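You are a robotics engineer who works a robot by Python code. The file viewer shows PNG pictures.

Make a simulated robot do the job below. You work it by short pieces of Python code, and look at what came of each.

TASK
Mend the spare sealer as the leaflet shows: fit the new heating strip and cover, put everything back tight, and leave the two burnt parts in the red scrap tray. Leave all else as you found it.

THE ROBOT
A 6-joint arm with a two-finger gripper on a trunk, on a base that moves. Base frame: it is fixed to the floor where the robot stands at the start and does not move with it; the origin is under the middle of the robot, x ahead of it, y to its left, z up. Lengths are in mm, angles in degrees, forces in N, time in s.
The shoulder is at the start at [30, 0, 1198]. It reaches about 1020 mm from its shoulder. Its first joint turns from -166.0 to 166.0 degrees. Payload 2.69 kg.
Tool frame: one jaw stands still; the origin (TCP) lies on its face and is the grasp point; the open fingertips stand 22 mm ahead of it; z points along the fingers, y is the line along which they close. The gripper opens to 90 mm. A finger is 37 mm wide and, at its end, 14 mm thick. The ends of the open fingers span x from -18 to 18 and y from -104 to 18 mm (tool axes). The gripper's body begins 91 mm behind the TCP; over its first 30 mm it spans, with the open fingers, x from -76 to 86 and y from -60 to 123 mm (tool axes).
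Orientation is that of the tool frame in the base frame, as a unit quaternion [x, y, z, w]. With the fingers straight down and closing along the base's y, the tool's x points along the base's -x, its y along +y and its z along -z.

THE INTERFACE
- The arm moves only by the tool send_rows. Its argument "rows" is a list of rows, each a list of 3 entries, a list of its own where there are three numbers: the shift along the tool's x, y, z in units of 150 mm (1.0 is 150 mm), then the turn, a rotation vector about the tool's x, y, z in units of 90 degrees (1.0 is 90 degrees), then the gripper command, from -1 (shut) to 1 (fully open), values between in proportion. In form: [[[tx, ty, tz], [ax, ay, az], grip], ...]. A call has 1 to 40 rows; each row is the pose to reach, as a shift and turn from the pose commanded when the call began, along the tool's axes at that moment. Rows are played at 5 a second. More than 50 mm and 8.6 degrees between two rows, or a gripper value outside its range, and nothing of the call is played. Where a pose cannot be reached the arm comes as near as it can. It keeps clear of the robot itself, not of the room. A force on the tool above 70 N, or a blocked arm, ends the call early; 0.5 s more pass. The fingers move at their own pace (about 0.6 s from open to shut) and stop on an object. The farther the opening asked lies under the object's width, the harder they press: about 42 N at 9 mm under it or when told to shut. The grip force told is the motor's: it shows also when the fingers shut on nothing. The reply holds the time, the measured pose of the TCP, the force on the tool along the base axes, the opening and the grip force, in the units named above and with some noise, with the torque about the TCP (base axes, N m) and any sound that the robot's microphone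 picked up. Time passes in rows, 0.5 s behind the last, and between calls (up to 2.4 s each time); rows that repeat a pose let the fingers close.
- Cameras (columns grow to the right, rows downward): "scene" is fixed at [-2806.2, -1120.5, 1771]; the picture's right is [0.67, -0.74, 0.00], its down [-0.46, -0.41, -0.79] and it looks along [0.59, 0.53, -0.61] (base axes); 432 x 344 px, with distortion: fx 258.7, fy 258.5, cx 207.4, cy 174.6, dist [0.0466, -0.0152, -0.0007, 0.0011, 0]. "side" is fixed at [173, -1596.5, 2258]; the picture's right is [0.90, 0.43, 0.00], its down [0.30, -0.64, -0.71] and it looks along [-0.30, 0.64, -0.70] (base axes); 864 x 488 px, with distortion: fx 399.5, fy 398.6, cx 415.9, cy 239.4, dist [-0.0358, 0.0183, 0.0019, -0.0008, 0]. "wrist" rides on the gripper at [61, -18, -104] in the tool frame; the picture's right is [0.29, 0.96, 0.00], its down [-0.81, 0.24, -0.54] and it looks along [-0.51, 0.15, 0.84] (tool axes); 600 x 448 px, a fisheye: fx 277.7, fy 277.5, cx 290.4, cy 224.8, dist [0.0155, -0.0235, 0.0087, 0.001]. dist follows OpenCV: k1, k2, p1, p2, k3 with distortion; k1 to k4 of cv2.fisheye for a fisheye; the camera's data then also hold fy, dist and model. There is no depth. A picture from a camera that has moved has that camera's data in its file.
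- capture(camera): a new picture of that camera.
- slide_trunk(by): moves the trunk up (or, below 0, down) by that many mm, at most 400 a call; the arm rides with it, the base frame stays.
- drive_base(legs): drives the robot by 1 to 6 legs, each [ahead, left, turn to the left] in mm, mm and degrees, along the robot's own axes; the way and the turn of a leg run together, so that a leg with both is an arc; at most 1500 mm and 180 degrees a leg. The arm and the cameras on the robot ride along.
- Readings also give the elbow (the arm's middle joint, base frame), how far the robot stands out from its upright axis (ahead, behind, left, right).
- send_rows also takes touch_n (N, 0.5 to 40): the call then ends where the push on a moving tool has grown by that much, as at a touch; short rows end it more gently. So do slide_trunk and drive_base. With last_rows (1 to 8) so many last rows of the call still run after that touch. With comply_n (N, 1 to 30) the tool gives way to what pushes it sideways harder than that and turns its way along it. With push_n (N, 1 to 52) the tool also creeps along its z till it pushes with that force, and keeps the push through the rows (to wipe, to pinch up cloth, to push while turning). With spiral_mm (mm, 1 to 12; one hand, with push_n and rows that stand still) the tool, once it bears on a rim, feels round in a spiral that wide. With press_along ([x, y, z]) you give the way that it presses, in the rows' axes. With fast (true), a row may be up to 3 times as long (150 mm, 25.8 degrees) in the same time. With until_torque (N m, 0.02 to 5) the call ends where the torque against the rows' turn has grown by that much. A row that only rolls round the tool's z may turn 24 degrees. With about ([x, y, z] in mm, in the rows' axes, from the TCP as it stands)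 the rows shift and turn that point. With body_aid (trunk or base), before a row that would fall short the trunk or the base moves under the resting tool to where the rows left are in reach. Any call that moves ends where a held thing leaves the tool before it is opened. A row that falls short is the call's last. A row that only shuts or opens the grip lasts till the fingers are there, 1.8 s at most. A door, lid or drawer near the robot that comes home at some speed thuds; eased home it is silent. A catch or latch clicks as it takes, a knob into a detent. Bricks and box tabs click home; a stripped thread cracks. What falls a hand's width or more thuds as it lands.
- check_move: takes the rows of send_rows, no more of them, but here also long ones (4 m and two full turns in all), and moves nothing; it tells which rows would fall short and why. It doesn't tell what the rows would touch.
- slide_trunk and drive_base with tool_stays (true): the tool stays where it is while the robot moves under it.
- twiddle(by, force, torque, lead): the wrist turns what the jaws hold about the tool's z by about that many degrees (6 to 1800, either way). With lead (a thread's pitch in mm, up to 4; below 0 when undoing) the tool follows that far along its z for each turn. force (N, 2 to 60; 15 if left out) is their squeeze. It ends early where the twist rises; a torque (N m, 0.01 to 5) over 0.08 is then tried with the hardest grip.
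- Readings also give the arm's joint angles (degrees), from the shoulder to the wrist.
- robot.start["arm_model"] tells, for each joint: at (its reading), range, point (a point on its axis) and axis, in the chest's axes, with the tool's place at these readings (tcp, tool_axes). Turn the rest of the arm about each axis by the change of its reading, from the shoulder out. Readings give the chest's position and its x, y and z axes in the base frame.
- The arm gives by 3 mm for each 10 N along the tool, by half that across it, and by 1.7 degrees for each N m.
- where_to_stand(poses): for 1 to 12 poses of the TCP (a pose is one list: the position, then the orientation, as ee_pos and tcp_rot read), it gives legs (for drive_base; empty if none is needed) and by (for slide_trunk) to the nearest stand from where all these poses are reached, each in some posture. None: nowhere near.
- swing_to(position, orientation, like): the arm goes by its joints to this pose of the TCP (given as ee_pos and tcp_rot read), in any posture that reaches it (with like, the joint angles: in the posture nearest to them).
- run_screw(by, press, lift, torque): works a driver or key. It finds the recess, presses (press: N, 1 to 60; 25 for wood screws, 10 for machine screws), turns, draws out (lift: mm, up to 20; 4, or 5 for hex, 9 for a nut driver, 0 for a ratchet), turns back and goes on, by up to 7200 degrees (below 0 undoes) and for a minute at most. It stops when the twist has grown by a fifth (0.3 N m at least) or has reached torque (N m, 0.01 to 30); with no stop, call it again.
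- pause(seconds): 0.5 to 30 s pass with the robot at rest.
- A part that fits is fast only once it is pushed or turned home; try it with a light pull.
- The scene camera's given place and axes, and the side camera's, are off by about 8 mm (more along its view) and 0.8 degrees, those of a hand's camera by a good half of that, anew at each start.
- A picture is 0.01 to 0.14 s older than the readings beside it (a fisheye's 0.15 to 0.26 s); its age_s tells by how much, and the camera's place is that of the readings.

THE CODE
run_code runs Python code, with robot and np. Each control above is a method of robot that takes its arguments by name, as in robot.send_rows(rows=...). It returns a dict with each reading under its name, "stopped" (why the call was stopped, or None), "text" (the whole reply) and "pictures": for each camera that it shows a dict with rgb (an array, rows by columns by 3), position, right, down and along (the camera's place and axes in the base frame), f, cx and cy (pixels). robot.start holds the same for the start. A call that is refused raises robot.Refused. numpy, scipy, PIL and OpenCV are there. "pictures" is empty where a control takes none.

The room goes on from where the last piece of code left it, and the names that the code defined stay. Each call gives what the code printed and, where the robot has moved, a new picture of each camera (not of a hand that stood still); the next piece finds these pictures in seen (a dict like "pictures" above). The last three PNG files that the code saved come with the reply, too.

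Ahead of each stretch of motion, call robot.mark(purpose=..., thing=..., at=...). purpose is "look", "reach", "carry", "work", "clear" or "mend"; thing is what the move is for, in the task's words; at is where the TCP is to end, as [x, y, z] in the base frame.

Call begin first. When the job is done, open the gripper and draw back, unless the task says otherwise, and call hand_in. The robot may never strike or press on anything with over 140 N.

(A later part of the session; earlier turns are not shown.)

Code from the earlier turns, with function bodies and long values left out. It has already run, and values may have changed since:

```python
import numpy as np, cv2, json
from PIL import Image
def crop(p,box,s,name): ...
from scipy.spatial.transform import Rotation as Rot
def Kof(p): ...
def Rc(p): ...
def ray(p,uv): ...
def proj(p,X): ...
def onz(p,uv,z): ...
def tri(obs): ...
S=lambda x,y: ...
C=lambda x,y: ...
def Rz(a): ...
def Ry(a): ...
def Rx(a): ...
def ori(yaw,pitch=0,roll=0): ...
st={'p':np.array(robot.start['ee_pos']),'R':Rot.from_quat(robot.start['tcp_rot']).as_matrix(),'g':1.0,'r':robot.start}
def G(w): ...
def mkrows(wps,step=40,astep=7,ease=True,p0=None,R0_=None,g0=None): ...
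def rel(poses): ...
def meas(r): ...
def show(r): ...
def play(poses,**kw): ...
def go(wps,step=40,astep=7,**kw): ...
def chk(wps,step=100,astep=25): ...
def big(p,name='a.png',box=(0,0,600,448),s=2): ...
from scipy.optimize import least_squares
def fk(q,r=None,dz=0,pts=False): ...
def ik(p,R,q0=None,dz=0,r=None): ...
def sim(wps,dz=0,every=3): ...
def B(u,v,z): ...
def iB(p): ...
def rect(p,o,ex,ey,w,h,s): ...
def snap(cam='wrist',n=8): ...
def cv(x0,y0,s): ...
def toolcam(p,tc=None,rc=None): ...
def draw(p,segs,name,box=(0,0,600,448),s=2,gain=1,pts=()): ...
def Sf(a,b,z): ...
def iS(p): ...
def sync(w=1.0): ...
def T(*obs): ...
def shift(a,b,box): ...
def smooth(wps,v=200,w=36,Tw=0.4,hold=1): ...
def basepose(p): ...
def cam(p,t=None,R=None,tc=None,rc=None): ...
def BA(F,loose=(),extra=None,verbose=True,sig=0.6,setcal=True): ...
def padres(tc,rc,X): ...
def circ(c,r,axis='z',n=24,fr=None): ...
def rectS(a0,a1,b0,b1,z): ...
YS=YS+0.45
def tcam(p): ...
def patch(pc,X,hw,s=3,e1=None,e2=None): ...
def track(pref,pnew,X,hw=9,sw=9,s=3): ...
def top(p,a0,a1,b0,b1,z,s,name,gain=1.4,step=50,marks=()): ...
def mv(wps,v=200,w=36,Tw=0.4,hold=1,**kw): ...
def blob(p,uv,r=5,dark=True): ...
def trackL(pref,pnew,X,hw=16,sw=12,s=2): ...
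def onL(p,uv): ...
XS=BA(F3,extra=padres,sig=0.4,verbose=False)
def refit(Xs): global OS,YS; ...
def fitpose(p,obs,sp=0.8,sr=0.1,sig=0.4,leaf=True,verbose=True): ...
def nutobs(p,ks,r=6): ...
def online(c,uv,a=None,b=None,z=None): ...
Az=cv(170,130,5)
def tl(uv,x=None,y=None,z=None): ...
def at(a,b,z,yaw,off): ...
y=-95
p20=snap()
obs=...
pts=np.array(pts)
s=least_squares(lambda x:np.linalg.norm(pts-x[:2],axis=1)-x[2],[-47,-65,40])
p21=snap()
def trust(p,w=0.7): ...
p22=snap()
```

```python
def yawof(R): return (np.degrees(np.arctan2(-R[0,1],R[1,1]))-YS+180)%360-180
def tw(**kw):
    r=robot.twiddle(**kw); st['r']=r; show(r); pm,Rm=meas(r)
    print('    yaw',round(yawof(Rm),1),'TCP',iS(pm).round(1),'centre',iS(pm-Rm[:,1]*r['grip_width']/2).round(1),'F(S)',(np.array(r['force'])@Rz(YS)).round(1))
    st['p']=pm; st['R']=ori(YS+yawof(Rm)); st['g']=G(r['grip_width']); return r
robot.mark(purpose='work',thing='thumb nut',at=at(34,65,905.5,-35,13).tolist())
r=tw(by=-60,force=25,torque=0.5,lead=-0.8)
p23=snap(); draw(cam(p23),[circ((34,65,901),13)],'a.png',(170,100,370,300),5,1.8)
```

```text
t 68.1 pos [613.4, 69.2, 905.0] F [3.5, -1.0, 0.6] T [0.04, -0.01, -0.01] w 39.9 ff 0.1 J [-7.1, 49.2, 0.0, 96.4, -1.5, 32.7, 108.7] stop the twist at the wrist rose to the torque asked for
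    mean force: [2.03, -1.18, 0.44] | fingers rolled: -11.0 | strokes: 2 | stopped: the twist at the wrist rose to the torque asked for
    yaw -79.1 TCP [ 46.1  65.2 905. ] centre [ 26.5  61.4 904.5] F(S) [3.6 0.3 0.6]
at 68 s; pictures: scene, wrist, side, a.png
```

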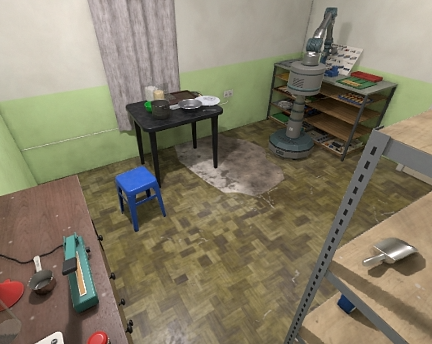

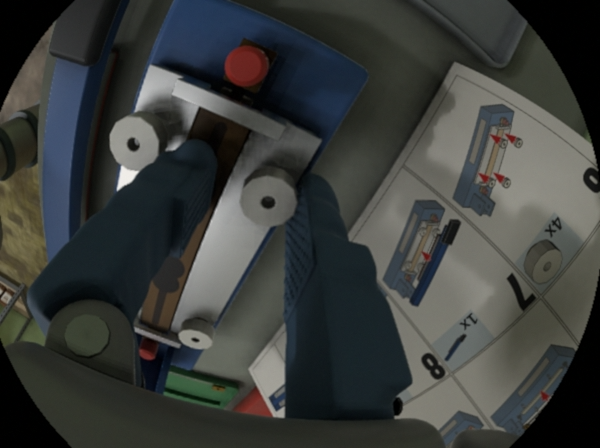

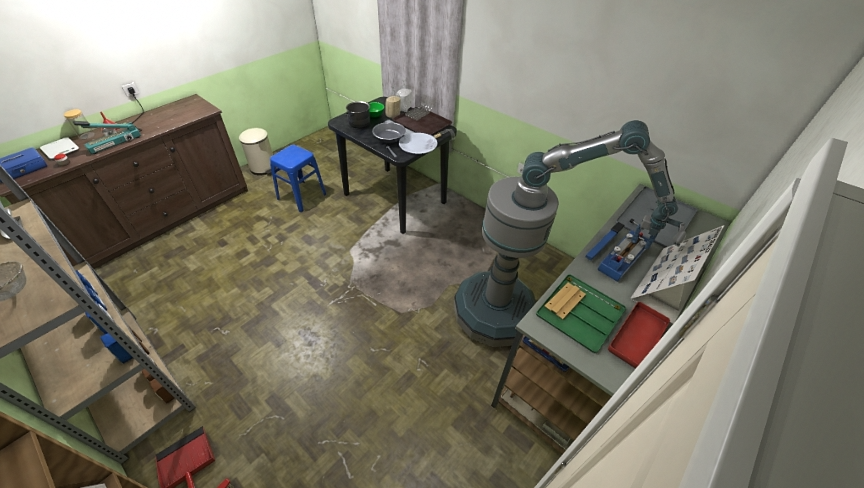

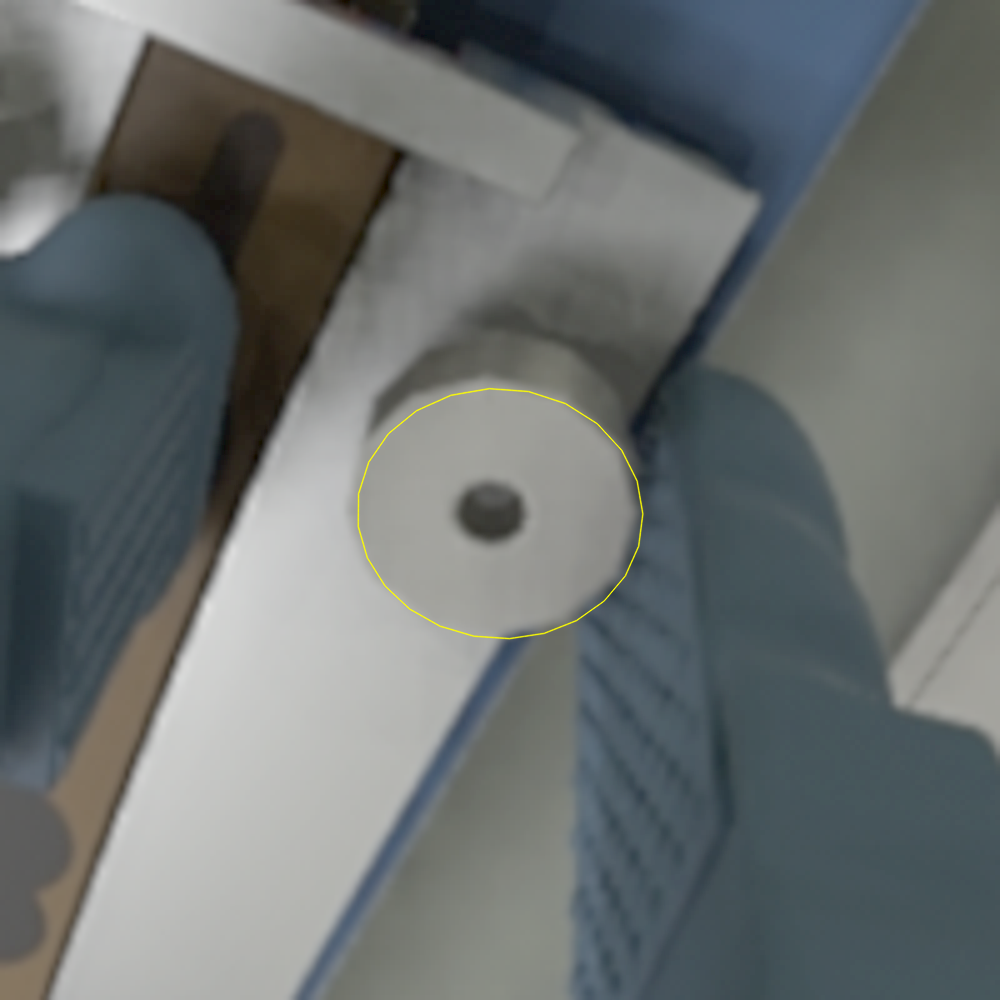

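```python
print(r['text']); pm,Rm=meas(r); print('tilt',np.degrees(Rot.from_matrix(Rm@st['R'].T).as_rotvec())@Rz(YS))
fitpose(p22,[]);fitpose(p23,[])
for p in (p21,p22,p23):
    c=cam(p); print([online(c,blob(p,proj(c,XS[k]),8 if 'L' in k else 5),z=900.7)[:2] for k in ('nNL','nFL','nFR')])
ims=[top(p,10,60,40,105,900.7,8,None,1.8,10,[(34,65,13)]) for p in (p21,p22,p23)]
Image.fromarray(np.hstack(ims)).save('a.png')
```

```text
clock: 68.1
ee_pos: [613.4, 69.2, 905.0]
tcp_rot: [0.768, 0.64, 0.007, 0.011]
force: [3.5, -1.0, 0.6]
mean force: [2.03, -1.18, 0.44]
wrist_torque: [0.04, -0.01, -0.01]
grip_width: 39.9
finger_force: 0.1
joint angles: [-7.1, 49.2, 0.0, 96.4, -1.5, 32.7, 108.7]
elbow: [360.8, 40.9, 1431.5]
trunk travel left (down, up): [-267.0, 273.0]
robot x, y, heading: [1.1, 1.8, 0.2]
stands out: [733.0, 270.0, 270.0, 270.0]
chest position: [5.2, 0.3, 1197.3]
chest axes: [[1.0, 0.0, -0.0039], [0.0, 1.0, -0.0003], [0.0039, 0.0003, 1.0]]
fingers rolled: -11.0
strokes: 2
stopped: the twist at the wrist rose to the torque asked for
tilt [ 0.09 -1.49 -0.  ]
fit tcp [ 46.6  64.3 904.5] d [ 0.4  0.8 -0.2] [-0.03  0.03  0.07] res [] leaf 5 0.07
fit tcp [ 46.6  65.3 905.5] d [0.8 0.1 0.1] [-0.04  0.02  0.05] res [] leaf 4 0.1
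[array([-33.8,  64.8]), array([33.9, 64.9]), array([ 34.3, -64.2])]
[array([-33.4,  65.2]), array([34. , 65.4]), array([ 34.2, -63.5])]
[array([-34. ,  64.5]), array([33.9, 65.1]), array([ 34.2, -63.9])]
at 68 s; pictures: a.png
```

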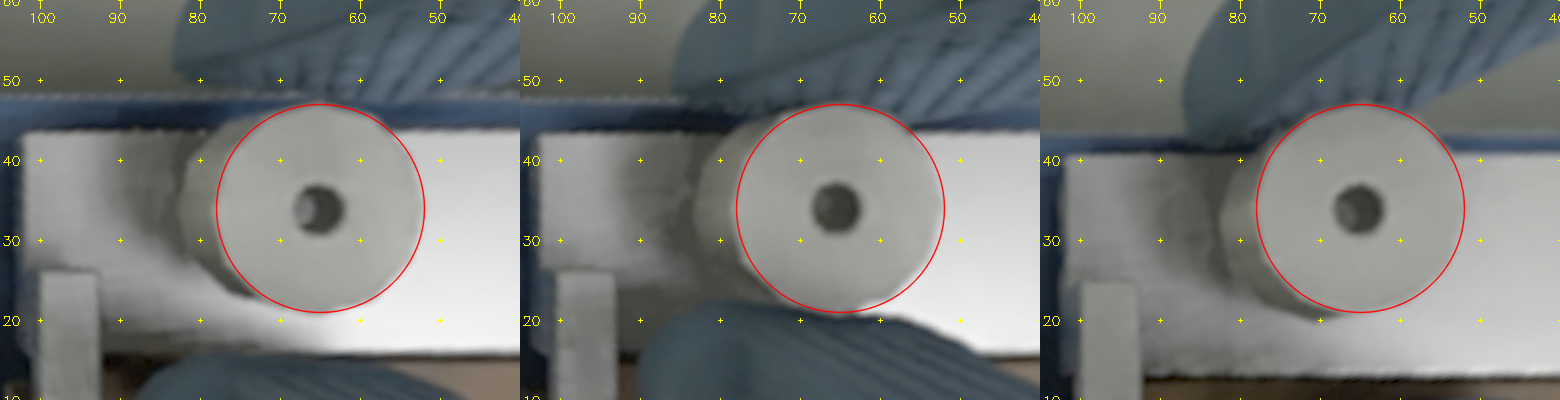

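```python
st['p']=p23['fit'][0].copy(); st['R']=meas(r)[1]
robot.mark(purpose='mend',thing='thumb nut',at=at(34,65,907,-68,15).tolist())
r=mv([(at(34,65,910,-80,15),ori(YS-80),G(34),12),(at(34,65,910,-68,15),ori(YS-68),G(34))],hold=0,Tw=0.2)
r=mv([(at(34,65,903,-68,15),None,None)],v=5,touch_n=2.5,hold=1,Tw=0.2)
p24=snap(); fitpose(p24,nutobs(p24,['nNL','nFL'],8)+nutobs(p24,['nFR'],5))
```

```text
t 69.7 pos [616.1, 72.6, 909.7] F [-0.4, 0.1, -0.5] T [0.01, 0.01, 0.04] w 33.6 ff 0.1 J [-7.3, 49.6, 0.0, 94.5, -0.4, 35.7, 96.5] stop None
    joints allow a turn about the tool's z of: [70.0, -270.0]
    S [ 47.4  69.3 909.7] err [-0.5 -1.3 -0.3] rot err [-0.24 -0.27  0.21] F(S) [-0.4 -0.1 -0.5]
t 71.7 pos [616.7, 73.8, 905.6] F [0.0, -0.8, 1.6] T [0.0, 0.02, 0.0] w 33.6 ff 0.1 J [-7.2, 50.1, 0.0, 94.4, -0.3, 35.3, 96.5] stop stopped in row 7: the force on the tool changed by as much as was asked; the commanded pose now lies on the row's line, as far along as the tool got
    joints allow a turn about the tool's z of: [70.0, -270.0] | stopped in row 7: the force on the tool changed by as much as was asked; the commanded pose now lies on the row's line, as far along as the tool got
    S [ 47.5  70.7 905.6] err [-0.4  0.1  2.6] rot err [-0.24 -0.27  0.21] F(S) [ 0.3 -0.7  1.6]
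fit tcp [ 47.7  70.2 905.6] d [ 0.  -0.   0.2] [0.04 0.02 0.06] res [0.28 0.16 0.52] leaf 4 0.14
at 72 s; pictures: scene, wrist, side
```

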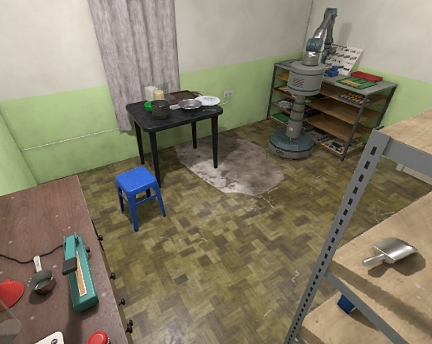

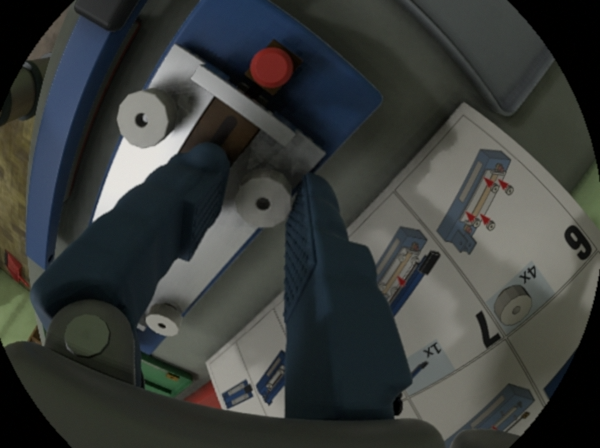

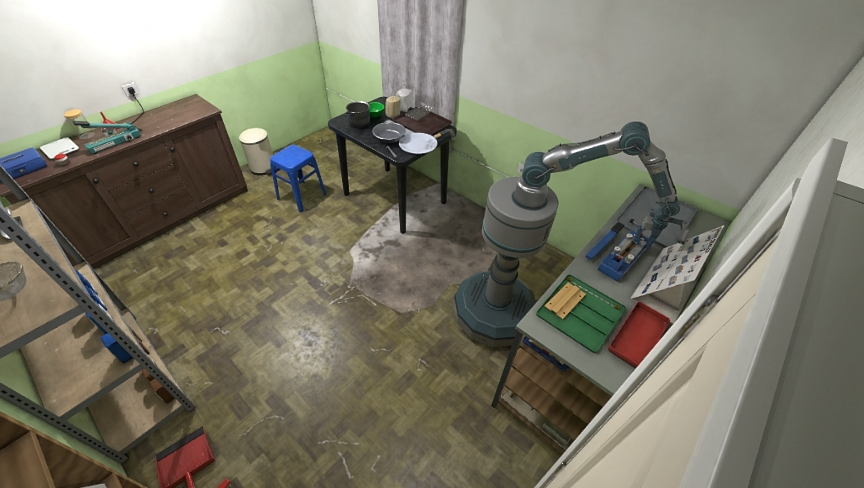

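```python
st['p']=p24['fit'][0].copy()-[0,0,0.4]; st['R']=p24['fit'][1].copy()
ZN=907.0
robot.mark(purpose='work',thing='thumb nut',at=at(34,65,ZN,-30,13).tolist())
def pose(a,b,z,yaw,off,w): return (at(a,b,z,yaw,off),ori(YS+yaw),G(w))
ps=[pose(34,65,ZN,-68,13,33.6)]*2+[pose(34,65,ZN,-68,13,20)]*2
ps+=[pose(34,65,ZN,yy,13,20) for yy in (-65,-60,-53,-45,-37,-32,-30)]+[pose(34,65,ZN,-30,13,20)]
r=play(ps,until_torque=0.55); print(yawof(meas(r)[1]),np.array(r['force'])@Rz(YS))
p25=snap(); fitpose(p25,[])
ims=[top(p,10,60,40,105,900.7,8,None,1.8,10,[(34,65,13)]) for p in (p24,p25)]
Image.fromarray(np.hstack(ims)).save('a.png')
```

```text
t 74.6 pos [610.6, 81.5, 908.3] F [-0.5, 1.3, -0.4] T [0.07, -0.04, -0.04] w 25.5 ff 24.1 J [-8.0, 49.5, 0.0, 95.2, 0.2, 35.0, 59.4] stop None
    joints allow a turn about the tool's z of: [110.0, -230.0]
-30.350041706516606 [-0.94  1.03 -0.4 ]
fit tcp [ 39.3  74.6 907.7] d [-0.  -1.4 -0.1] [ 0.15 -0.04 -0.31] res [] leaf 3 0.38
at 75 s; pictures: scene, wrist, side, a.png
```

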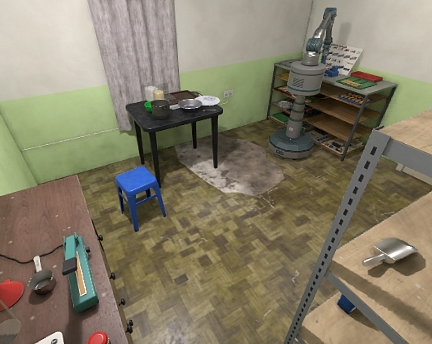

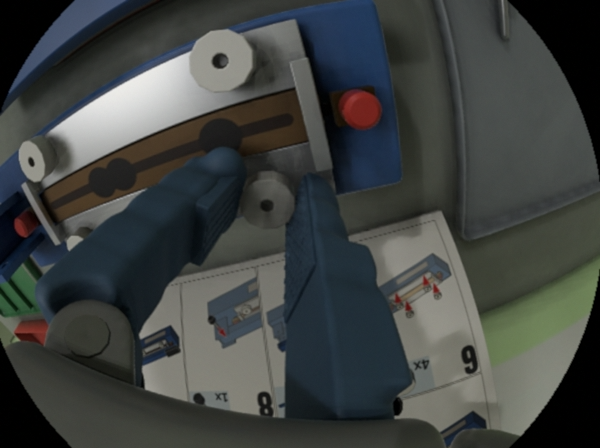

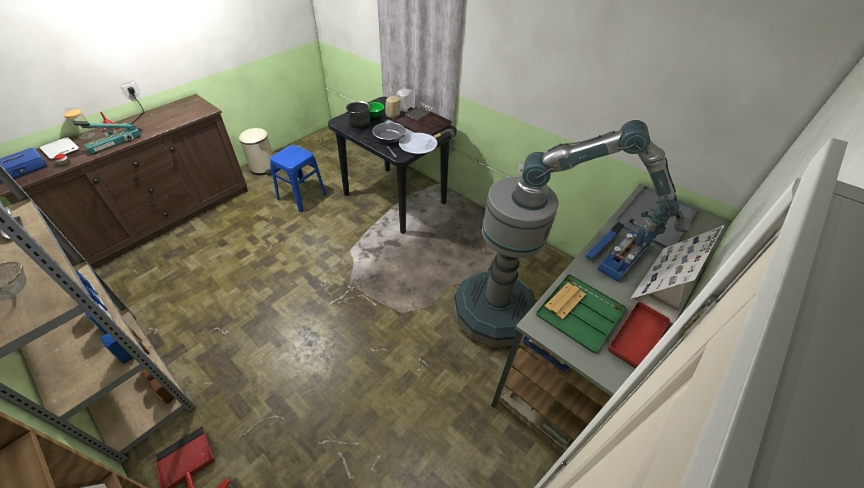

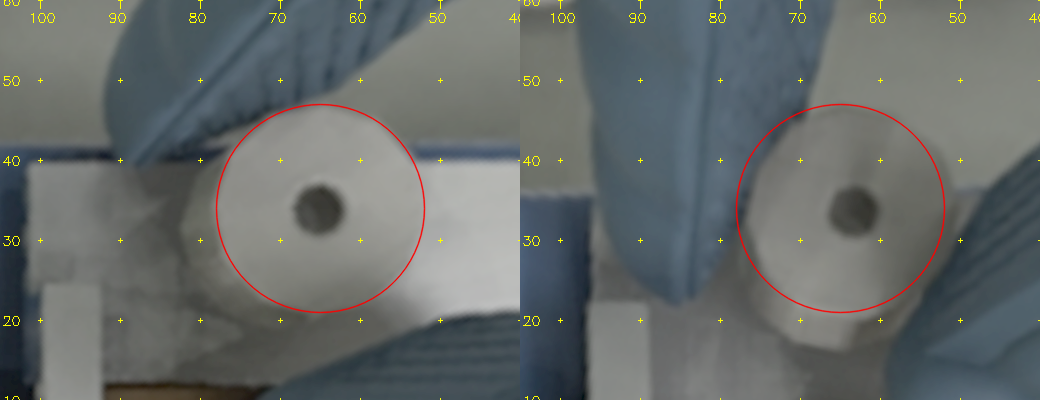

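```python
def strokes(a,b,z,y0,y1,n,held,dz=0.0,pull=0.0,wg=21,wo=32,rad=12.9,out=2.2):
    """n strokes from yaw y0 to y1 about (a,b); held: starts at y1 with the nut gripped"""
    fr=[0.19,0.5,0.81,1.0]; ps=[]; zz=z
    for k in range(n):
        if held or k>0:
            cur=ps[-1] if ps else (st['p'],st['R'],st['g'])
            ps.append((cur[0],cur[1],G(wo)))
            ps+=[pose(a,b,zz,y1+(y0-y1)*f,rad+(out if f<1 else out*0.4),wo) for f in fr]
        ps.append(pose(a,b,zz,y0,rad,wo)); ps.append(pose(a,b,zz,y0,rad,wg))
        last=k==n-1
        ps+=[pose(a,b,zz+f*(dz+(pull if last else 0)),y0+(y1-y0)*f,rad,wg) for f in fr]
        ps.append(ps[-1]); zz+=dz
    return ps+[ps[-1]]*3
def rep(r):
    pm,Rm=meas(r); mf=r.get('mean force'); print('    yaw',round(yawof(Rm),1),'centre',iS(pm-Rm[:,1]*12.9).round(1),'meanF(S)',None if mf is None else (np.array(mf)@Rz(YS)).round(1))
ps=strokes(34,65,ZN,-113,-33,3,True,pull=1.2); print(len(ps))
r=play(ps,fast=True); rep(r)
p26=snap(); fitpose(p26,nutobs(p26,['nNL'],8)+nutobs(p26,['nNR'],5))
draw(cam(p26),[circ((34,65,900.5),13)],'a.png',(170,100,370,300),5,1.8)
print(online(cam(p26),blob(p26,proj(cam(p26),Sf(34,65,902)),8),a=34))
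```

```text
39
t 84.8 pos [612.6, 81.0, 908.7] F [0.9, -1.7, -2.0] T [0.02, -0.05, 0.02] w 25.5 ff 20.3 J [-8.0, 49.5, 0.0, 95.1, 0.0, 35.2, 62.2] stop None
    mean force: [1.7, -1.56, -1.04] | joints allow a turn about the tool's z of: [110.0, -230.0]
    yaw -33.0 centre [ 34.   65.1 908.7] meanF(S) [ 2.1 -0.8 -1. ]
fit tcp [ 40.7  76.2 908.6] d [0.2 0.5 0.2] [-0.01  0.01 -0.  ] res [0.36 0.84] leaf 3 0.17
[ 34.   65.2 901.8]
at 85 s; pictures: scene, wrist, side, a.png
```

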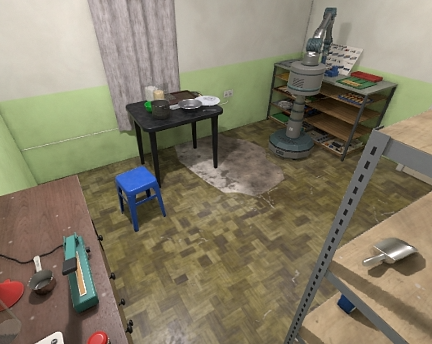

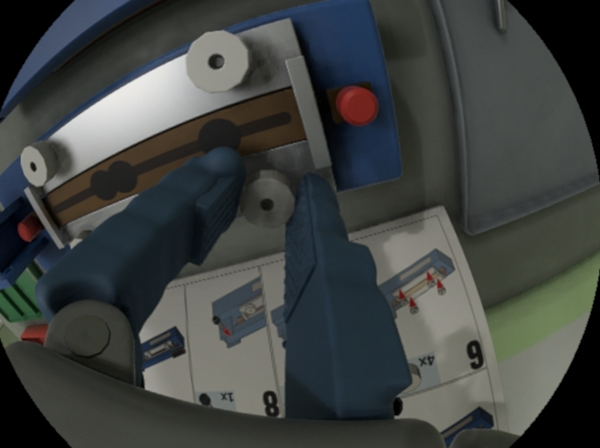

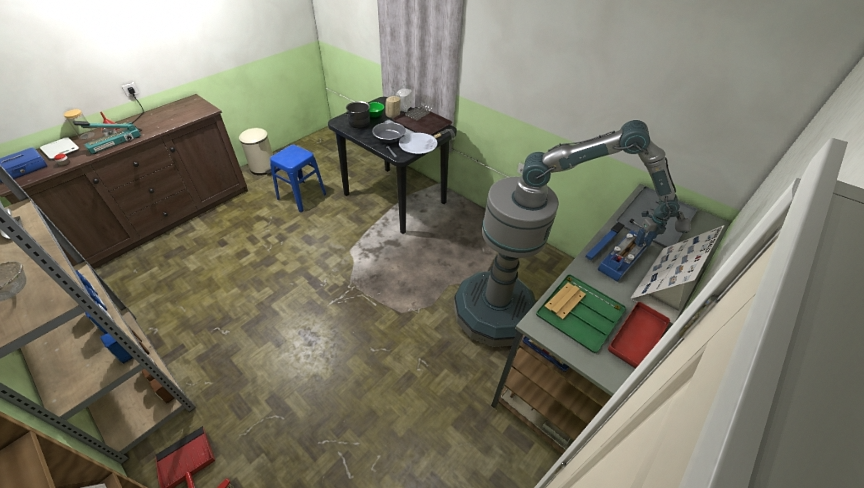

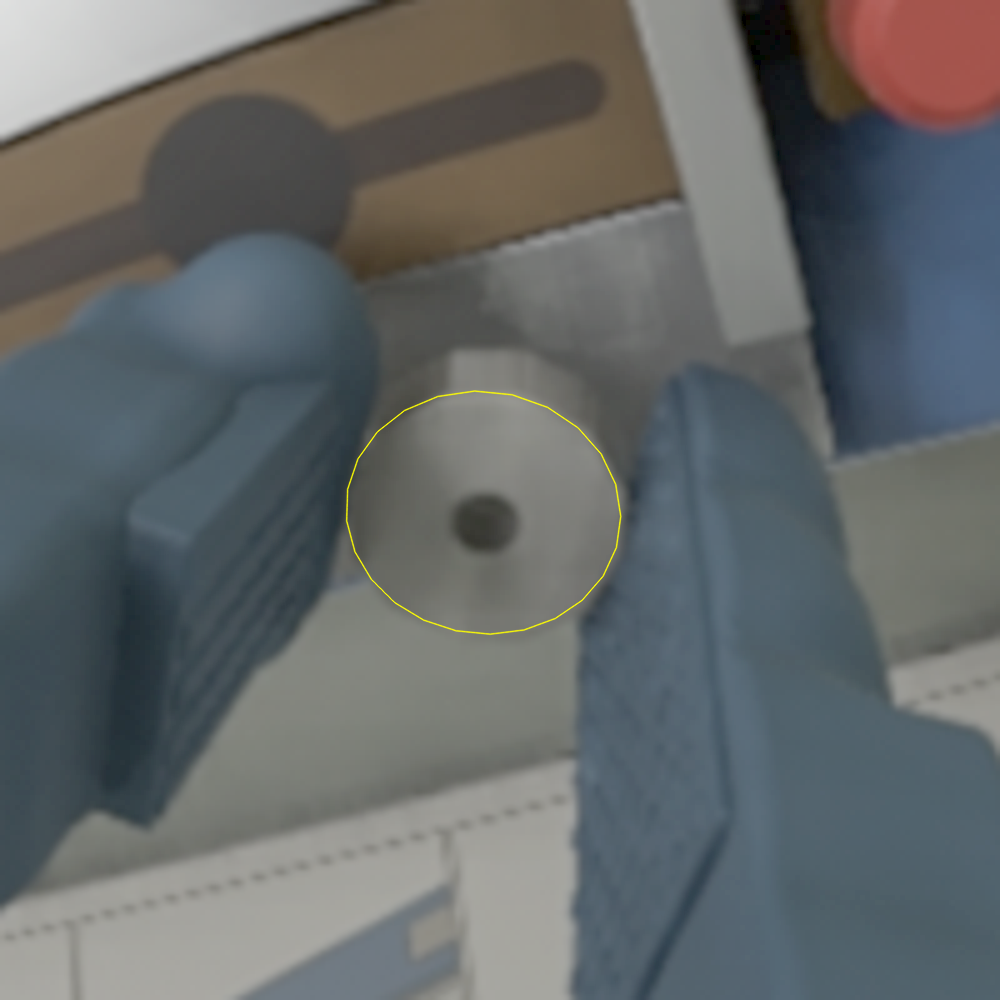

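```python
ps=strokes(34,65,ZN,-113,-33,3,True,pull=2.2)
r=play(ps,fast=True); rep(r)
p27=snap(); fitpose(p27,nutobs(p27,['nNL'],8)+nutobs(p27,['nNR'],5))
draw(cam(p27),[circ((34,65,900.5),13)],'a.png',(170,100,370,300),5,1.8)
print(online(cam(p27),blob(p27,proj(cam(p27),Sf(34,65,903)),8),a=34))
```

```text
t 94.6 pos [612.9, 80.8, 909.2] F [-0.2, 0.3, -4.6] T [0.08, -0.03, 0.01] w 25.5 ff 20.1 J [-7.9, 49.5, 0.0, 95.0, 0.0, 35.3, 62.2] stop None
    mean force: [0.07, -0.08, -4.33] | joints allow a turn about the tool's z of: [110.0, -230.0]
    yaw -33.0 centre [ 34.4  65.  909.2] meanF(S) [ 0.1 -0.  -4.3]
fit tcp [ 40.8  76.1 909.1] d [0.  0.5 0.3] [-0.03  0.03 -0.01] res [0.24 0.76] leaf 3 0.2
[ 34.   65.1 902.6]
at 95 s; pictures: scene, wrist, side, a.png
```

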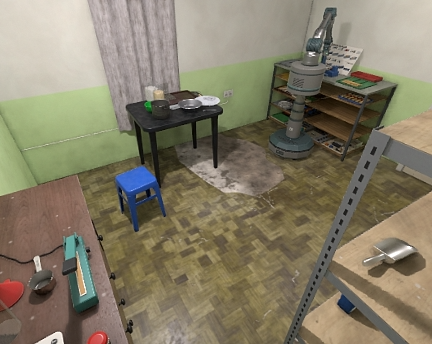

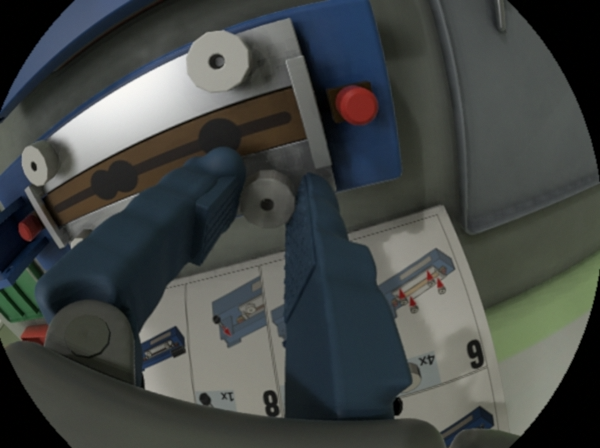

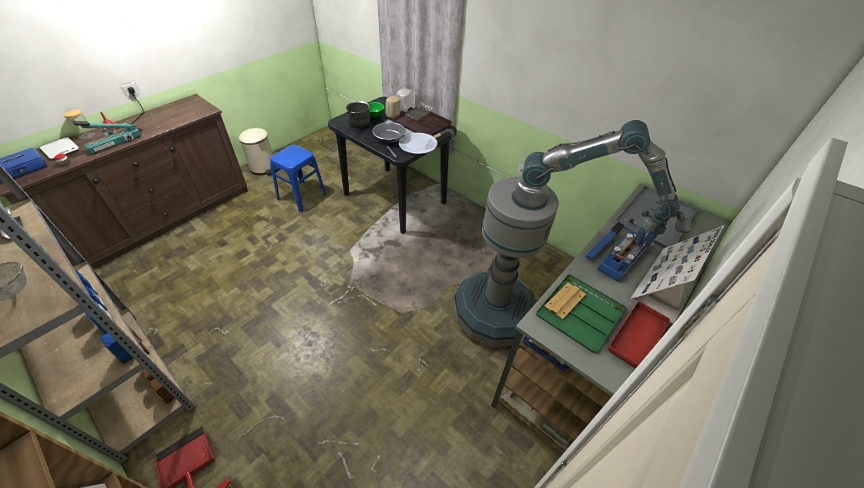

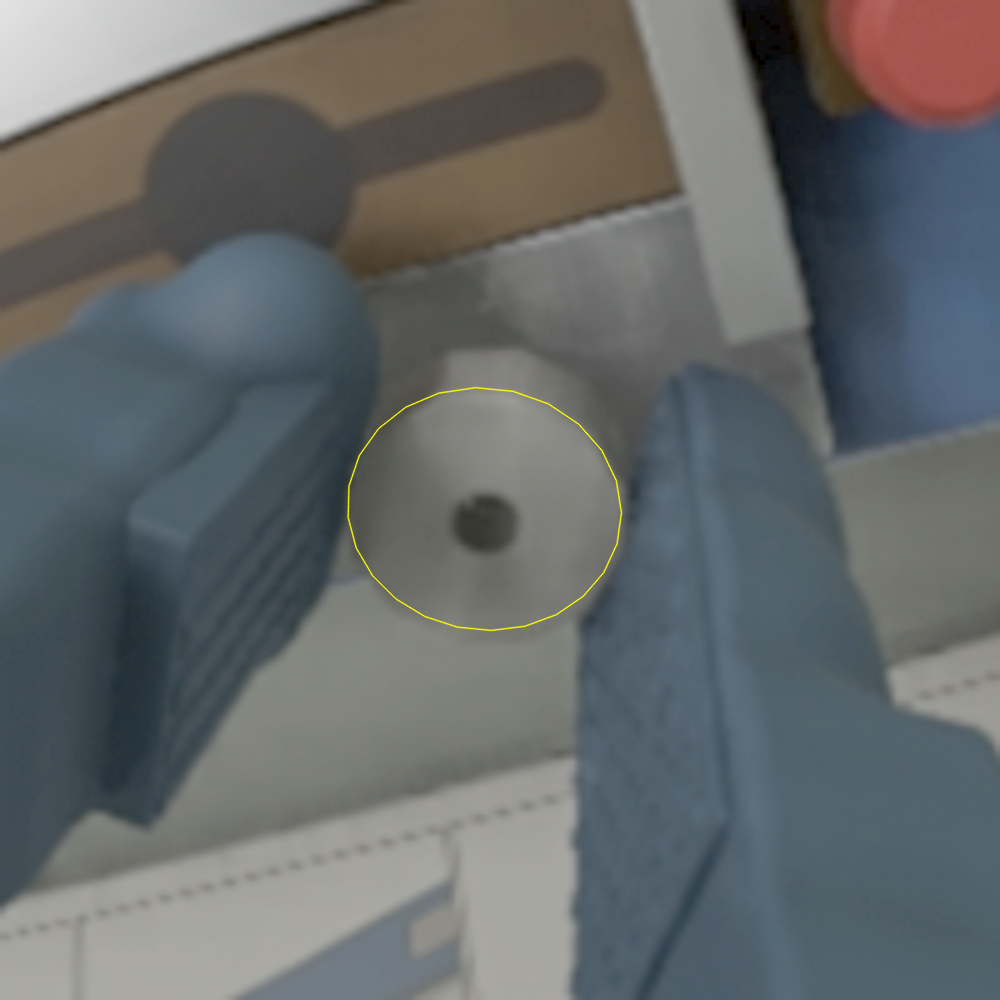

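```python
tot=530
for i in range(3):
    ps=strokes(34,65,ZN,-113,-33,3 if i<2 else 3,True,pull=2.2)
    r=play(ps,fast=True); rep(r); tot+=240
    p=snap(); fitpose(p,nutobs(p,['nNL'],8)+nutobs(p,['nNR'],5))
    print(tot,online(cam(p),blob(p,proj(cam(p),Sf(34,65,904)),8),a=34))
    if r['stopped'] or r['mean force'][2]>-1.8: break
p28=p; draw(cam(p28),[circ((34,65,900.5),13)],'a.png',(170,100,370,300),5,1.8)
```

```text
t 104.4 pos [612.8, 80.9, 908.8] F [1.8, -0.6, -2.3] T [0.0, -0.07, 0.07] w 25.5 ff 20.5 J [-8.0, 49.5, 0.0, 95.0, -0.1, 35.4, 62.1] stop None
    mean force: [2.46, -1.09, -1.94] | joints allow a turn about the tool's z of: [110.0, -230.0]
    yaw -32.8 centre [ 34.3  65.  908.8] meanF(S) [ 2.7 -0.1 -1.9]
fit tcp [ 40.7  76.1 908.8] d [0.1 0.5 0.2] [-0.03  0.05  0.01] res [0.24 0.76] leaf 3 0.2
770 [ 34.   65.2 903.3]
t 114.2 pos [613.1, 80.5, 908.5] F [3.9, -0.6, -5.5] T [0.07, -0.17, 0.03] w 25.5 ff 21.2 J [-7.9, 49.4, 0.0, 95.3, -0.2, 34.9, 61.9] stop None
    mean force: [4.27, -1.07, -5.48] | joints allow a turn about the tool's z of: [110.0, -230.0]
    yaw -32.6 centre [ 34.7  64.7 908.5] meanF(S) [ 4.4  0.5 -5.5]
fit tcp [ 41.1  75.8 908.4] d [-0.5  0.1  0.4] [-0.05  0.04 -0.05] res [0.2  0.92] leaf 3 0.21
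1010 [ 34.   65.  903.9]
t 124.8 pos [612.0, 80.7, 910.5] F [2.7, 0.4, -0.8] T [0.0, -0.04, 0.0] w 25.5 ff 20.1 J [-8.0, 49.3, 0.0, 95.1, -0.1, 35.4, 62.3] stop None
    mean force: [1.85, -0.61, -0.49] | joints allow a turn about the tool's z of: [110.0, -230.0]
    yaw -32.9 centre [ 33.6  64.6 910.5] meanF(S) [ 1.9  0.1 -0.5]
fit tcp [ 40.   76.1 910.9] d [-0.5 -0.1  0.5] [-0.02 -0.    0.01] res [0.2 0.8] leaf 3 0.23
1250 [ 34.  65. 906.]
at 125 s; pictures: scene, wrist, side, a.png
```

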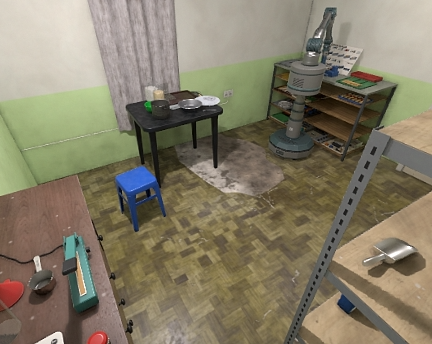

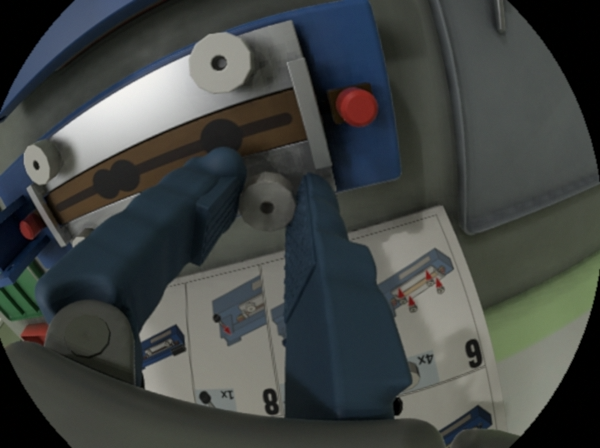

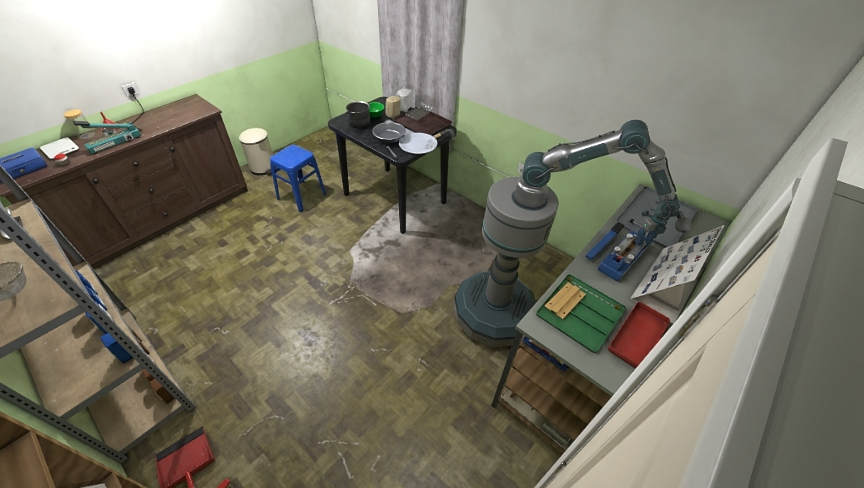

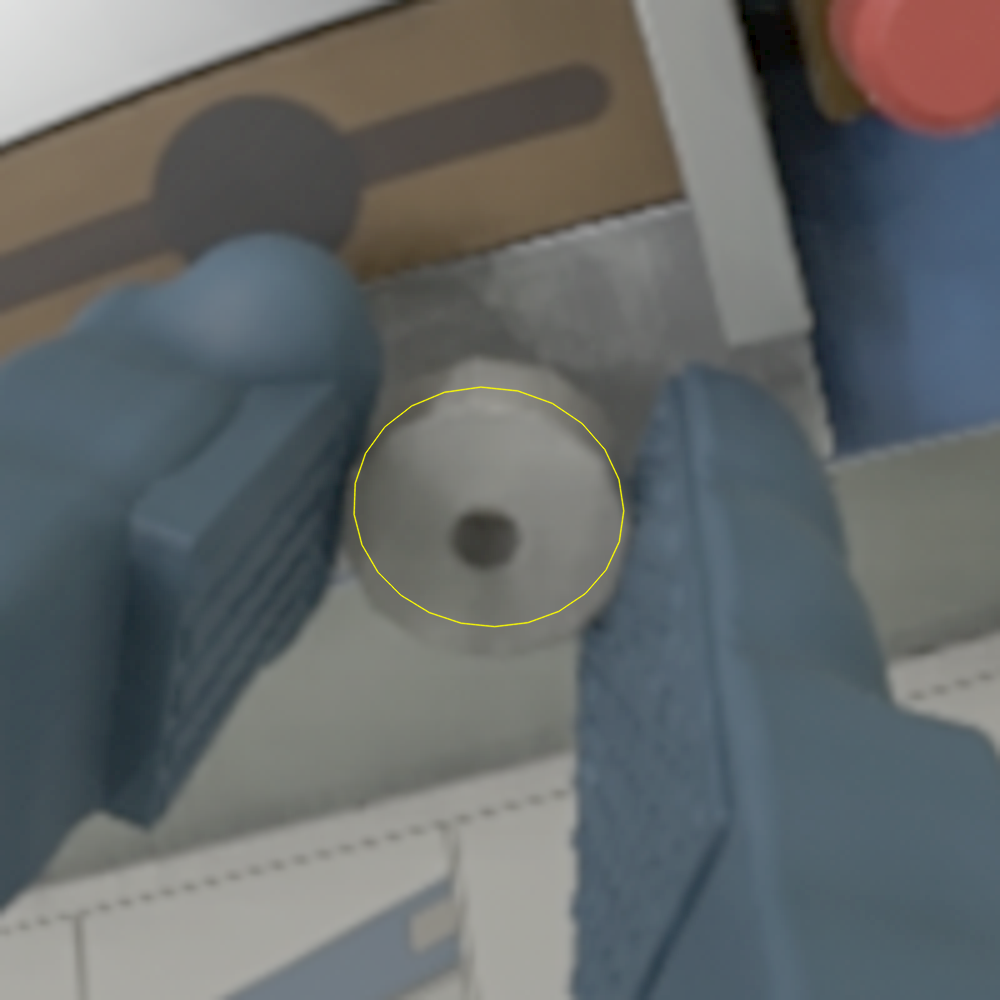

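```python
trust(p28,0.8)
TR={'nFL':(25,325),'nFR':(25,258),'nNL':(-40,345),'nNR':(-105,345)}
robot.mark(purpose='carry',thing='thumb nut',at=at(*TR['nFL'],846,-33,12.9).tolist())
r=mv([(at(34,65,932,-33,12.9),None,None)],v=24,touch_n=7,hold=1)
p29=snap(); fitpose(p29,nutobs(p29,['nNL'],8)+nutobs(p29,['nNR'],5)); draw(cam(p29),[],'a.png',(170,100,370,300),5,1.8)
if not r['stopped']:
    r=mv([(at(34,90,945,-33,12.9),None,None),(at(27,290,925,-33,12.9),None,None),(at(*TR['nFL'],885,-33,12.9),None,None),(at(*TR['nFL'],857,-33,12.9),None,None,100)],v=220,hold=0)
    r=mv([(at(*TR['nFL'],840,-33,12.9),None,None)],v=10,touch_n=3,hold=1,Tw=0.2)
    p30=snap(); draw(cam(p30),[],'b.png',s=2,gain=1.4)
```

```text
t 126.7 pos [612.0, 81.4, 931.4] F [-0.5, 0.4, -0.2] T [0.02, 0.0, -0.03] w 25.5 ff 20.2 J [-7.9, 47.2, 0.0, 95.1, -0.1, 37.6, 62.1] stop None
    joints allow a turn about the tool's z of: [110.0, -230.0]
    S [ 40.3  76.1 931.4] err [-0.7  0.2 -0.6] rot err [-0.11  0.01 -0.02] F(S) [-0.6  0.2 -0.2]
fit tcp [ 40.8  75.1 931.5] d [-0.3 -0.7  0.2] [ 0.04 -0.02  0.11] res [0.64 0.84] leaf 4 0.25
t 129.7 pos [697.6, 325.4, 854.1] F [0.8, -0.5, 0.2] T [0.01, -0.05, -0.02] w 25.5 ff 19.8 J [-26.0, 74.9, 0.0, 47.7, 0.0, 57.3, 80.2] stop None
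    joints allow a turn about the tool's z of: [90.0, -250.0]
    S [ 31.7 334.5 854.1] err [-0.3 -1.3 -2.9] rot err [-0.11  0.01 -0.02] F(S) [ 0.9 -0.2  0.2]
t 131.9 pos [698.5, 325.8, 846.6] F [0.2, -0.2, -0.7] T [0.01, 0.0, 0.03] w 25.5 ff 20.3 J [-25.9, 76.1, 0.0, 46.7, -0.1, 57.1, 80.2] stop stopped in row 8: the force on the tool changed by as much as was asked; the commanded pose now lies on the row's line, as far along as the tool got
    joints allow a turn about the tool's z of: [90.0, -250.0] | stopped in row 8: the force on the tool changed by as much as was asked; the commanded pose now lies on the row's line, as far along as the tool got
    S [ 32.4 335.2 846.6] err [ 0.4 -0.6  6.6] rot err [-0.11  0.01 -0.02] F(S) [ 0.3 -0.1 -0.7]
at 132 s; pictures: scene, wrist, side, a.png, b.png
```

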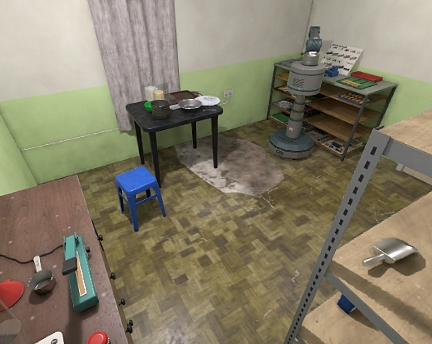

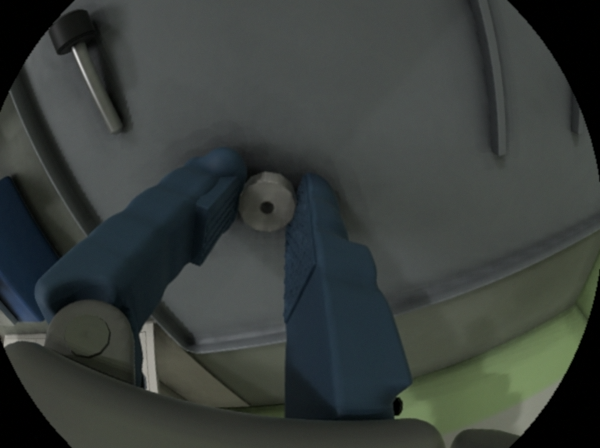

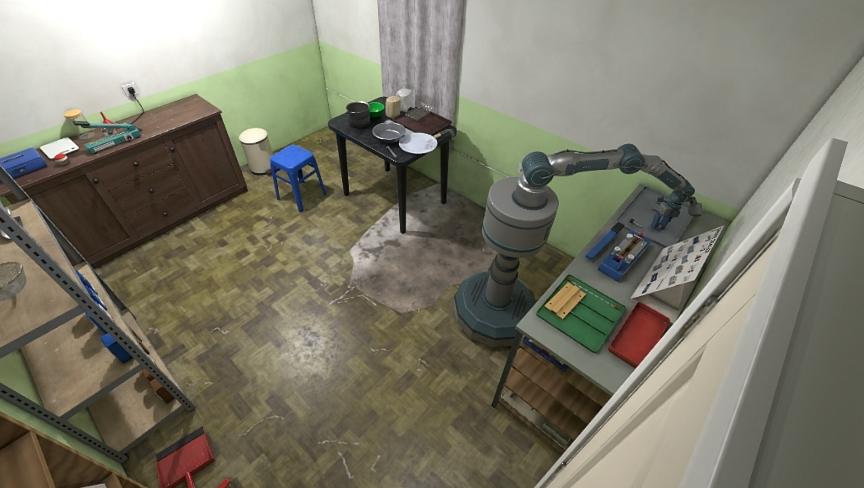

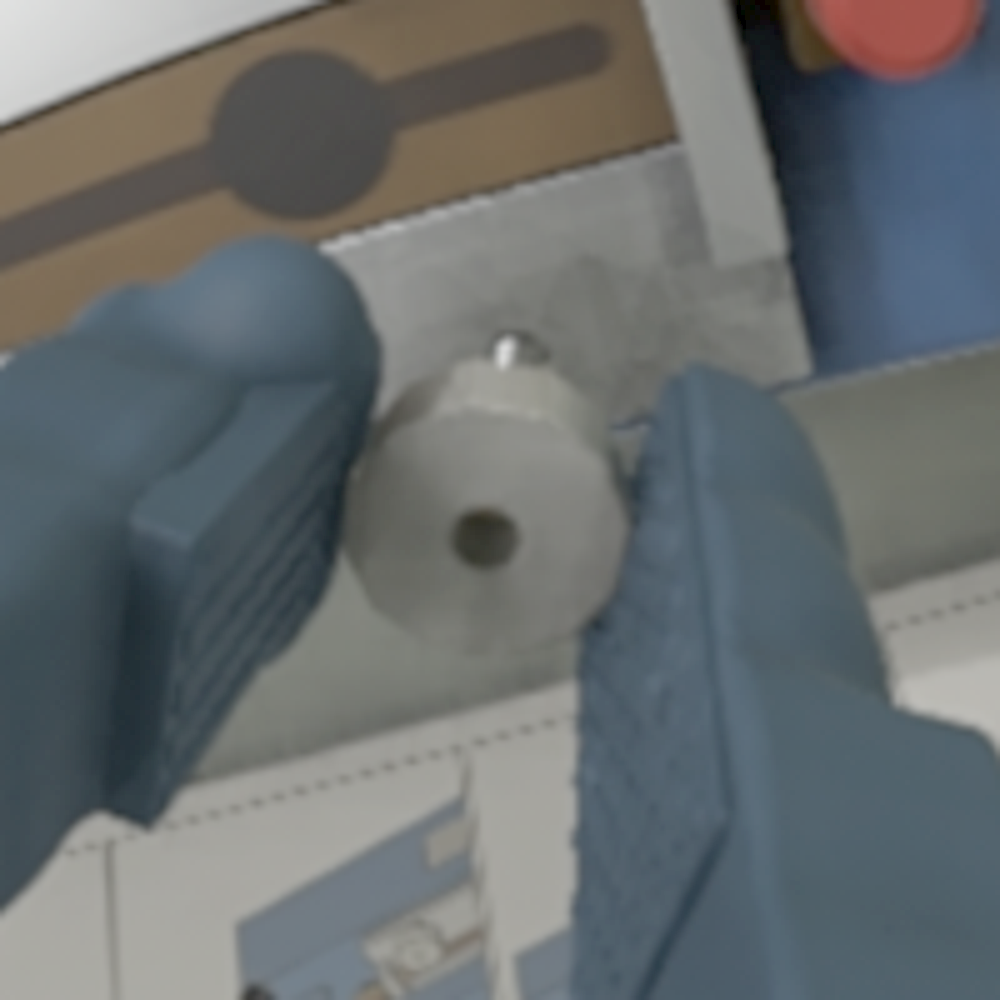

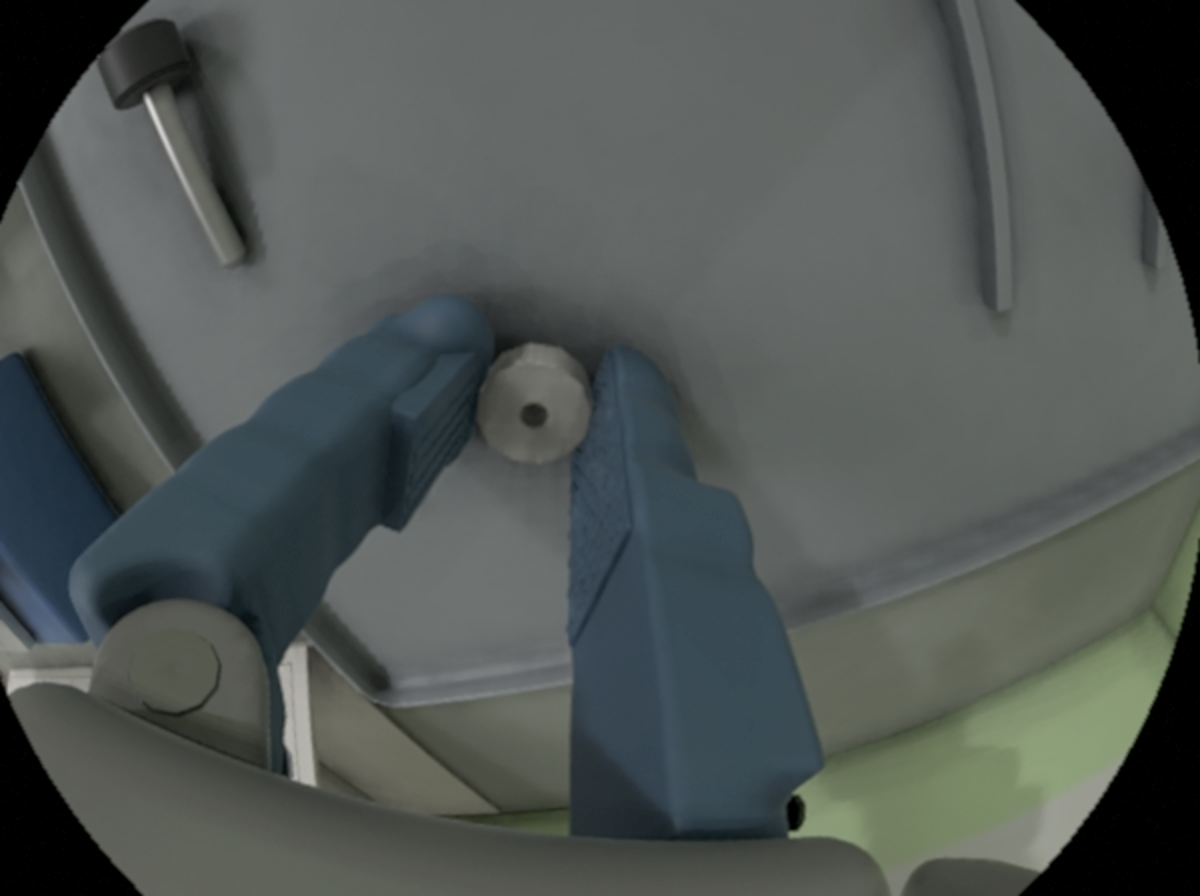

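```python
NP={'nNR':(-34,-65),'nNL':(-34,65),'nFR':(34,-65),'nFL':(34,65)}
SEC={'nFL':(-118,-31),'nFR':(-149,-62),'nNL':(31,118),'nNR':(62,149)}
SET={}
def release_wps(wo=33,out=2.5):
    p,R=st['p'],st['R']
    return [(p,R,G(wo)),(p+R[:,1]*out+[0,0,1.5],None,None,10)]
def let_go(wo):
    return play([(st['p'],st['R'],G(wo))])
def leave(wps,wo=33,out=2.5,**kw):
    """open, step the fixed jaw off, and flow on along wps"""
    p,R=st['p'].copy(),st['R'].copy(); g0=st['g']; st['g']=G(wo)
    ps=smooth([(p+R[:,1]*out+[0,0,1.5],None,None,12)]+[(w[0]+R[:,1]*out if i==0 else w[0],)+tuple(w[1:]) for i,w in enumerate(wps)],**kw); st['g']=g0
    ps=[(p,R,G(wo))]+ps
    while len(ps)>40: r=play(ps[:40]); ps=ps[40:]
    r=play(ps); pm,Rm=meas(r); print('    S',iS(pm).round(1),'err',((pm-ps[-1][0])@Rz(YS)).round(1),'rot err',(np.degrees(Rot.from_matrix(Rm@ps[-1][1].T).as_rotvec())@Rz(YS)).round(2)); return r
up=lambda h: st['p']+[0,0,h]
SET['nFL']=(st['p'].copy(),st['R'].copy())
k='nFR';a,b=NP[k];y0,y1=SEC[k]
robot.mark(purpose='reach',thing='thumb nut',at=at(a,b,ZN,y0,13).tolist())
r=leave([(up(35),None,None,120),(at(30,230,945,-55,16),ori(YS-55),G(35)),(at(a,b,945,y0,16.5),ori(YS+y0),None),(at(a,b,913,y0,16.5),None,None,80)],v=220,w=40,hold=2)
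p31=snap(); fitpose(p31,nutobs(p31,['nFR','nNR'],8)); draw(cam(p31),[circ((a,b,901),13)],'a.png',s=2,gain=1.4)
```

```text
t 138.2 pos [557.2, -64.8, 912.5] F [-1.0, 0.8, 0.2] T [0.0, 0.03, -0.04] w 34.4 ff 0.1 J [7.1, 44.4, 0.0, 106.6, 0.2, 28.9, 163.1] stop None
    mean force: [-0.08, 0.03, 0.16] | joints allow a turn about the tool's z of: [10.0, -330.0]
    S [ 42.2 -80.1 912.5] err [-0.3 -0.9 -0.5] rot err [ 0.05  0.15 -0.12]
fit tcp [ 45.2 -81.4 912. ] d [ 1.9 -1.6  0.3] [0.05 0.01 0.08] res [1.08 4.16] leaf 4 0.19
at 138 s; pictures: scene, wrist, side, a.png
```

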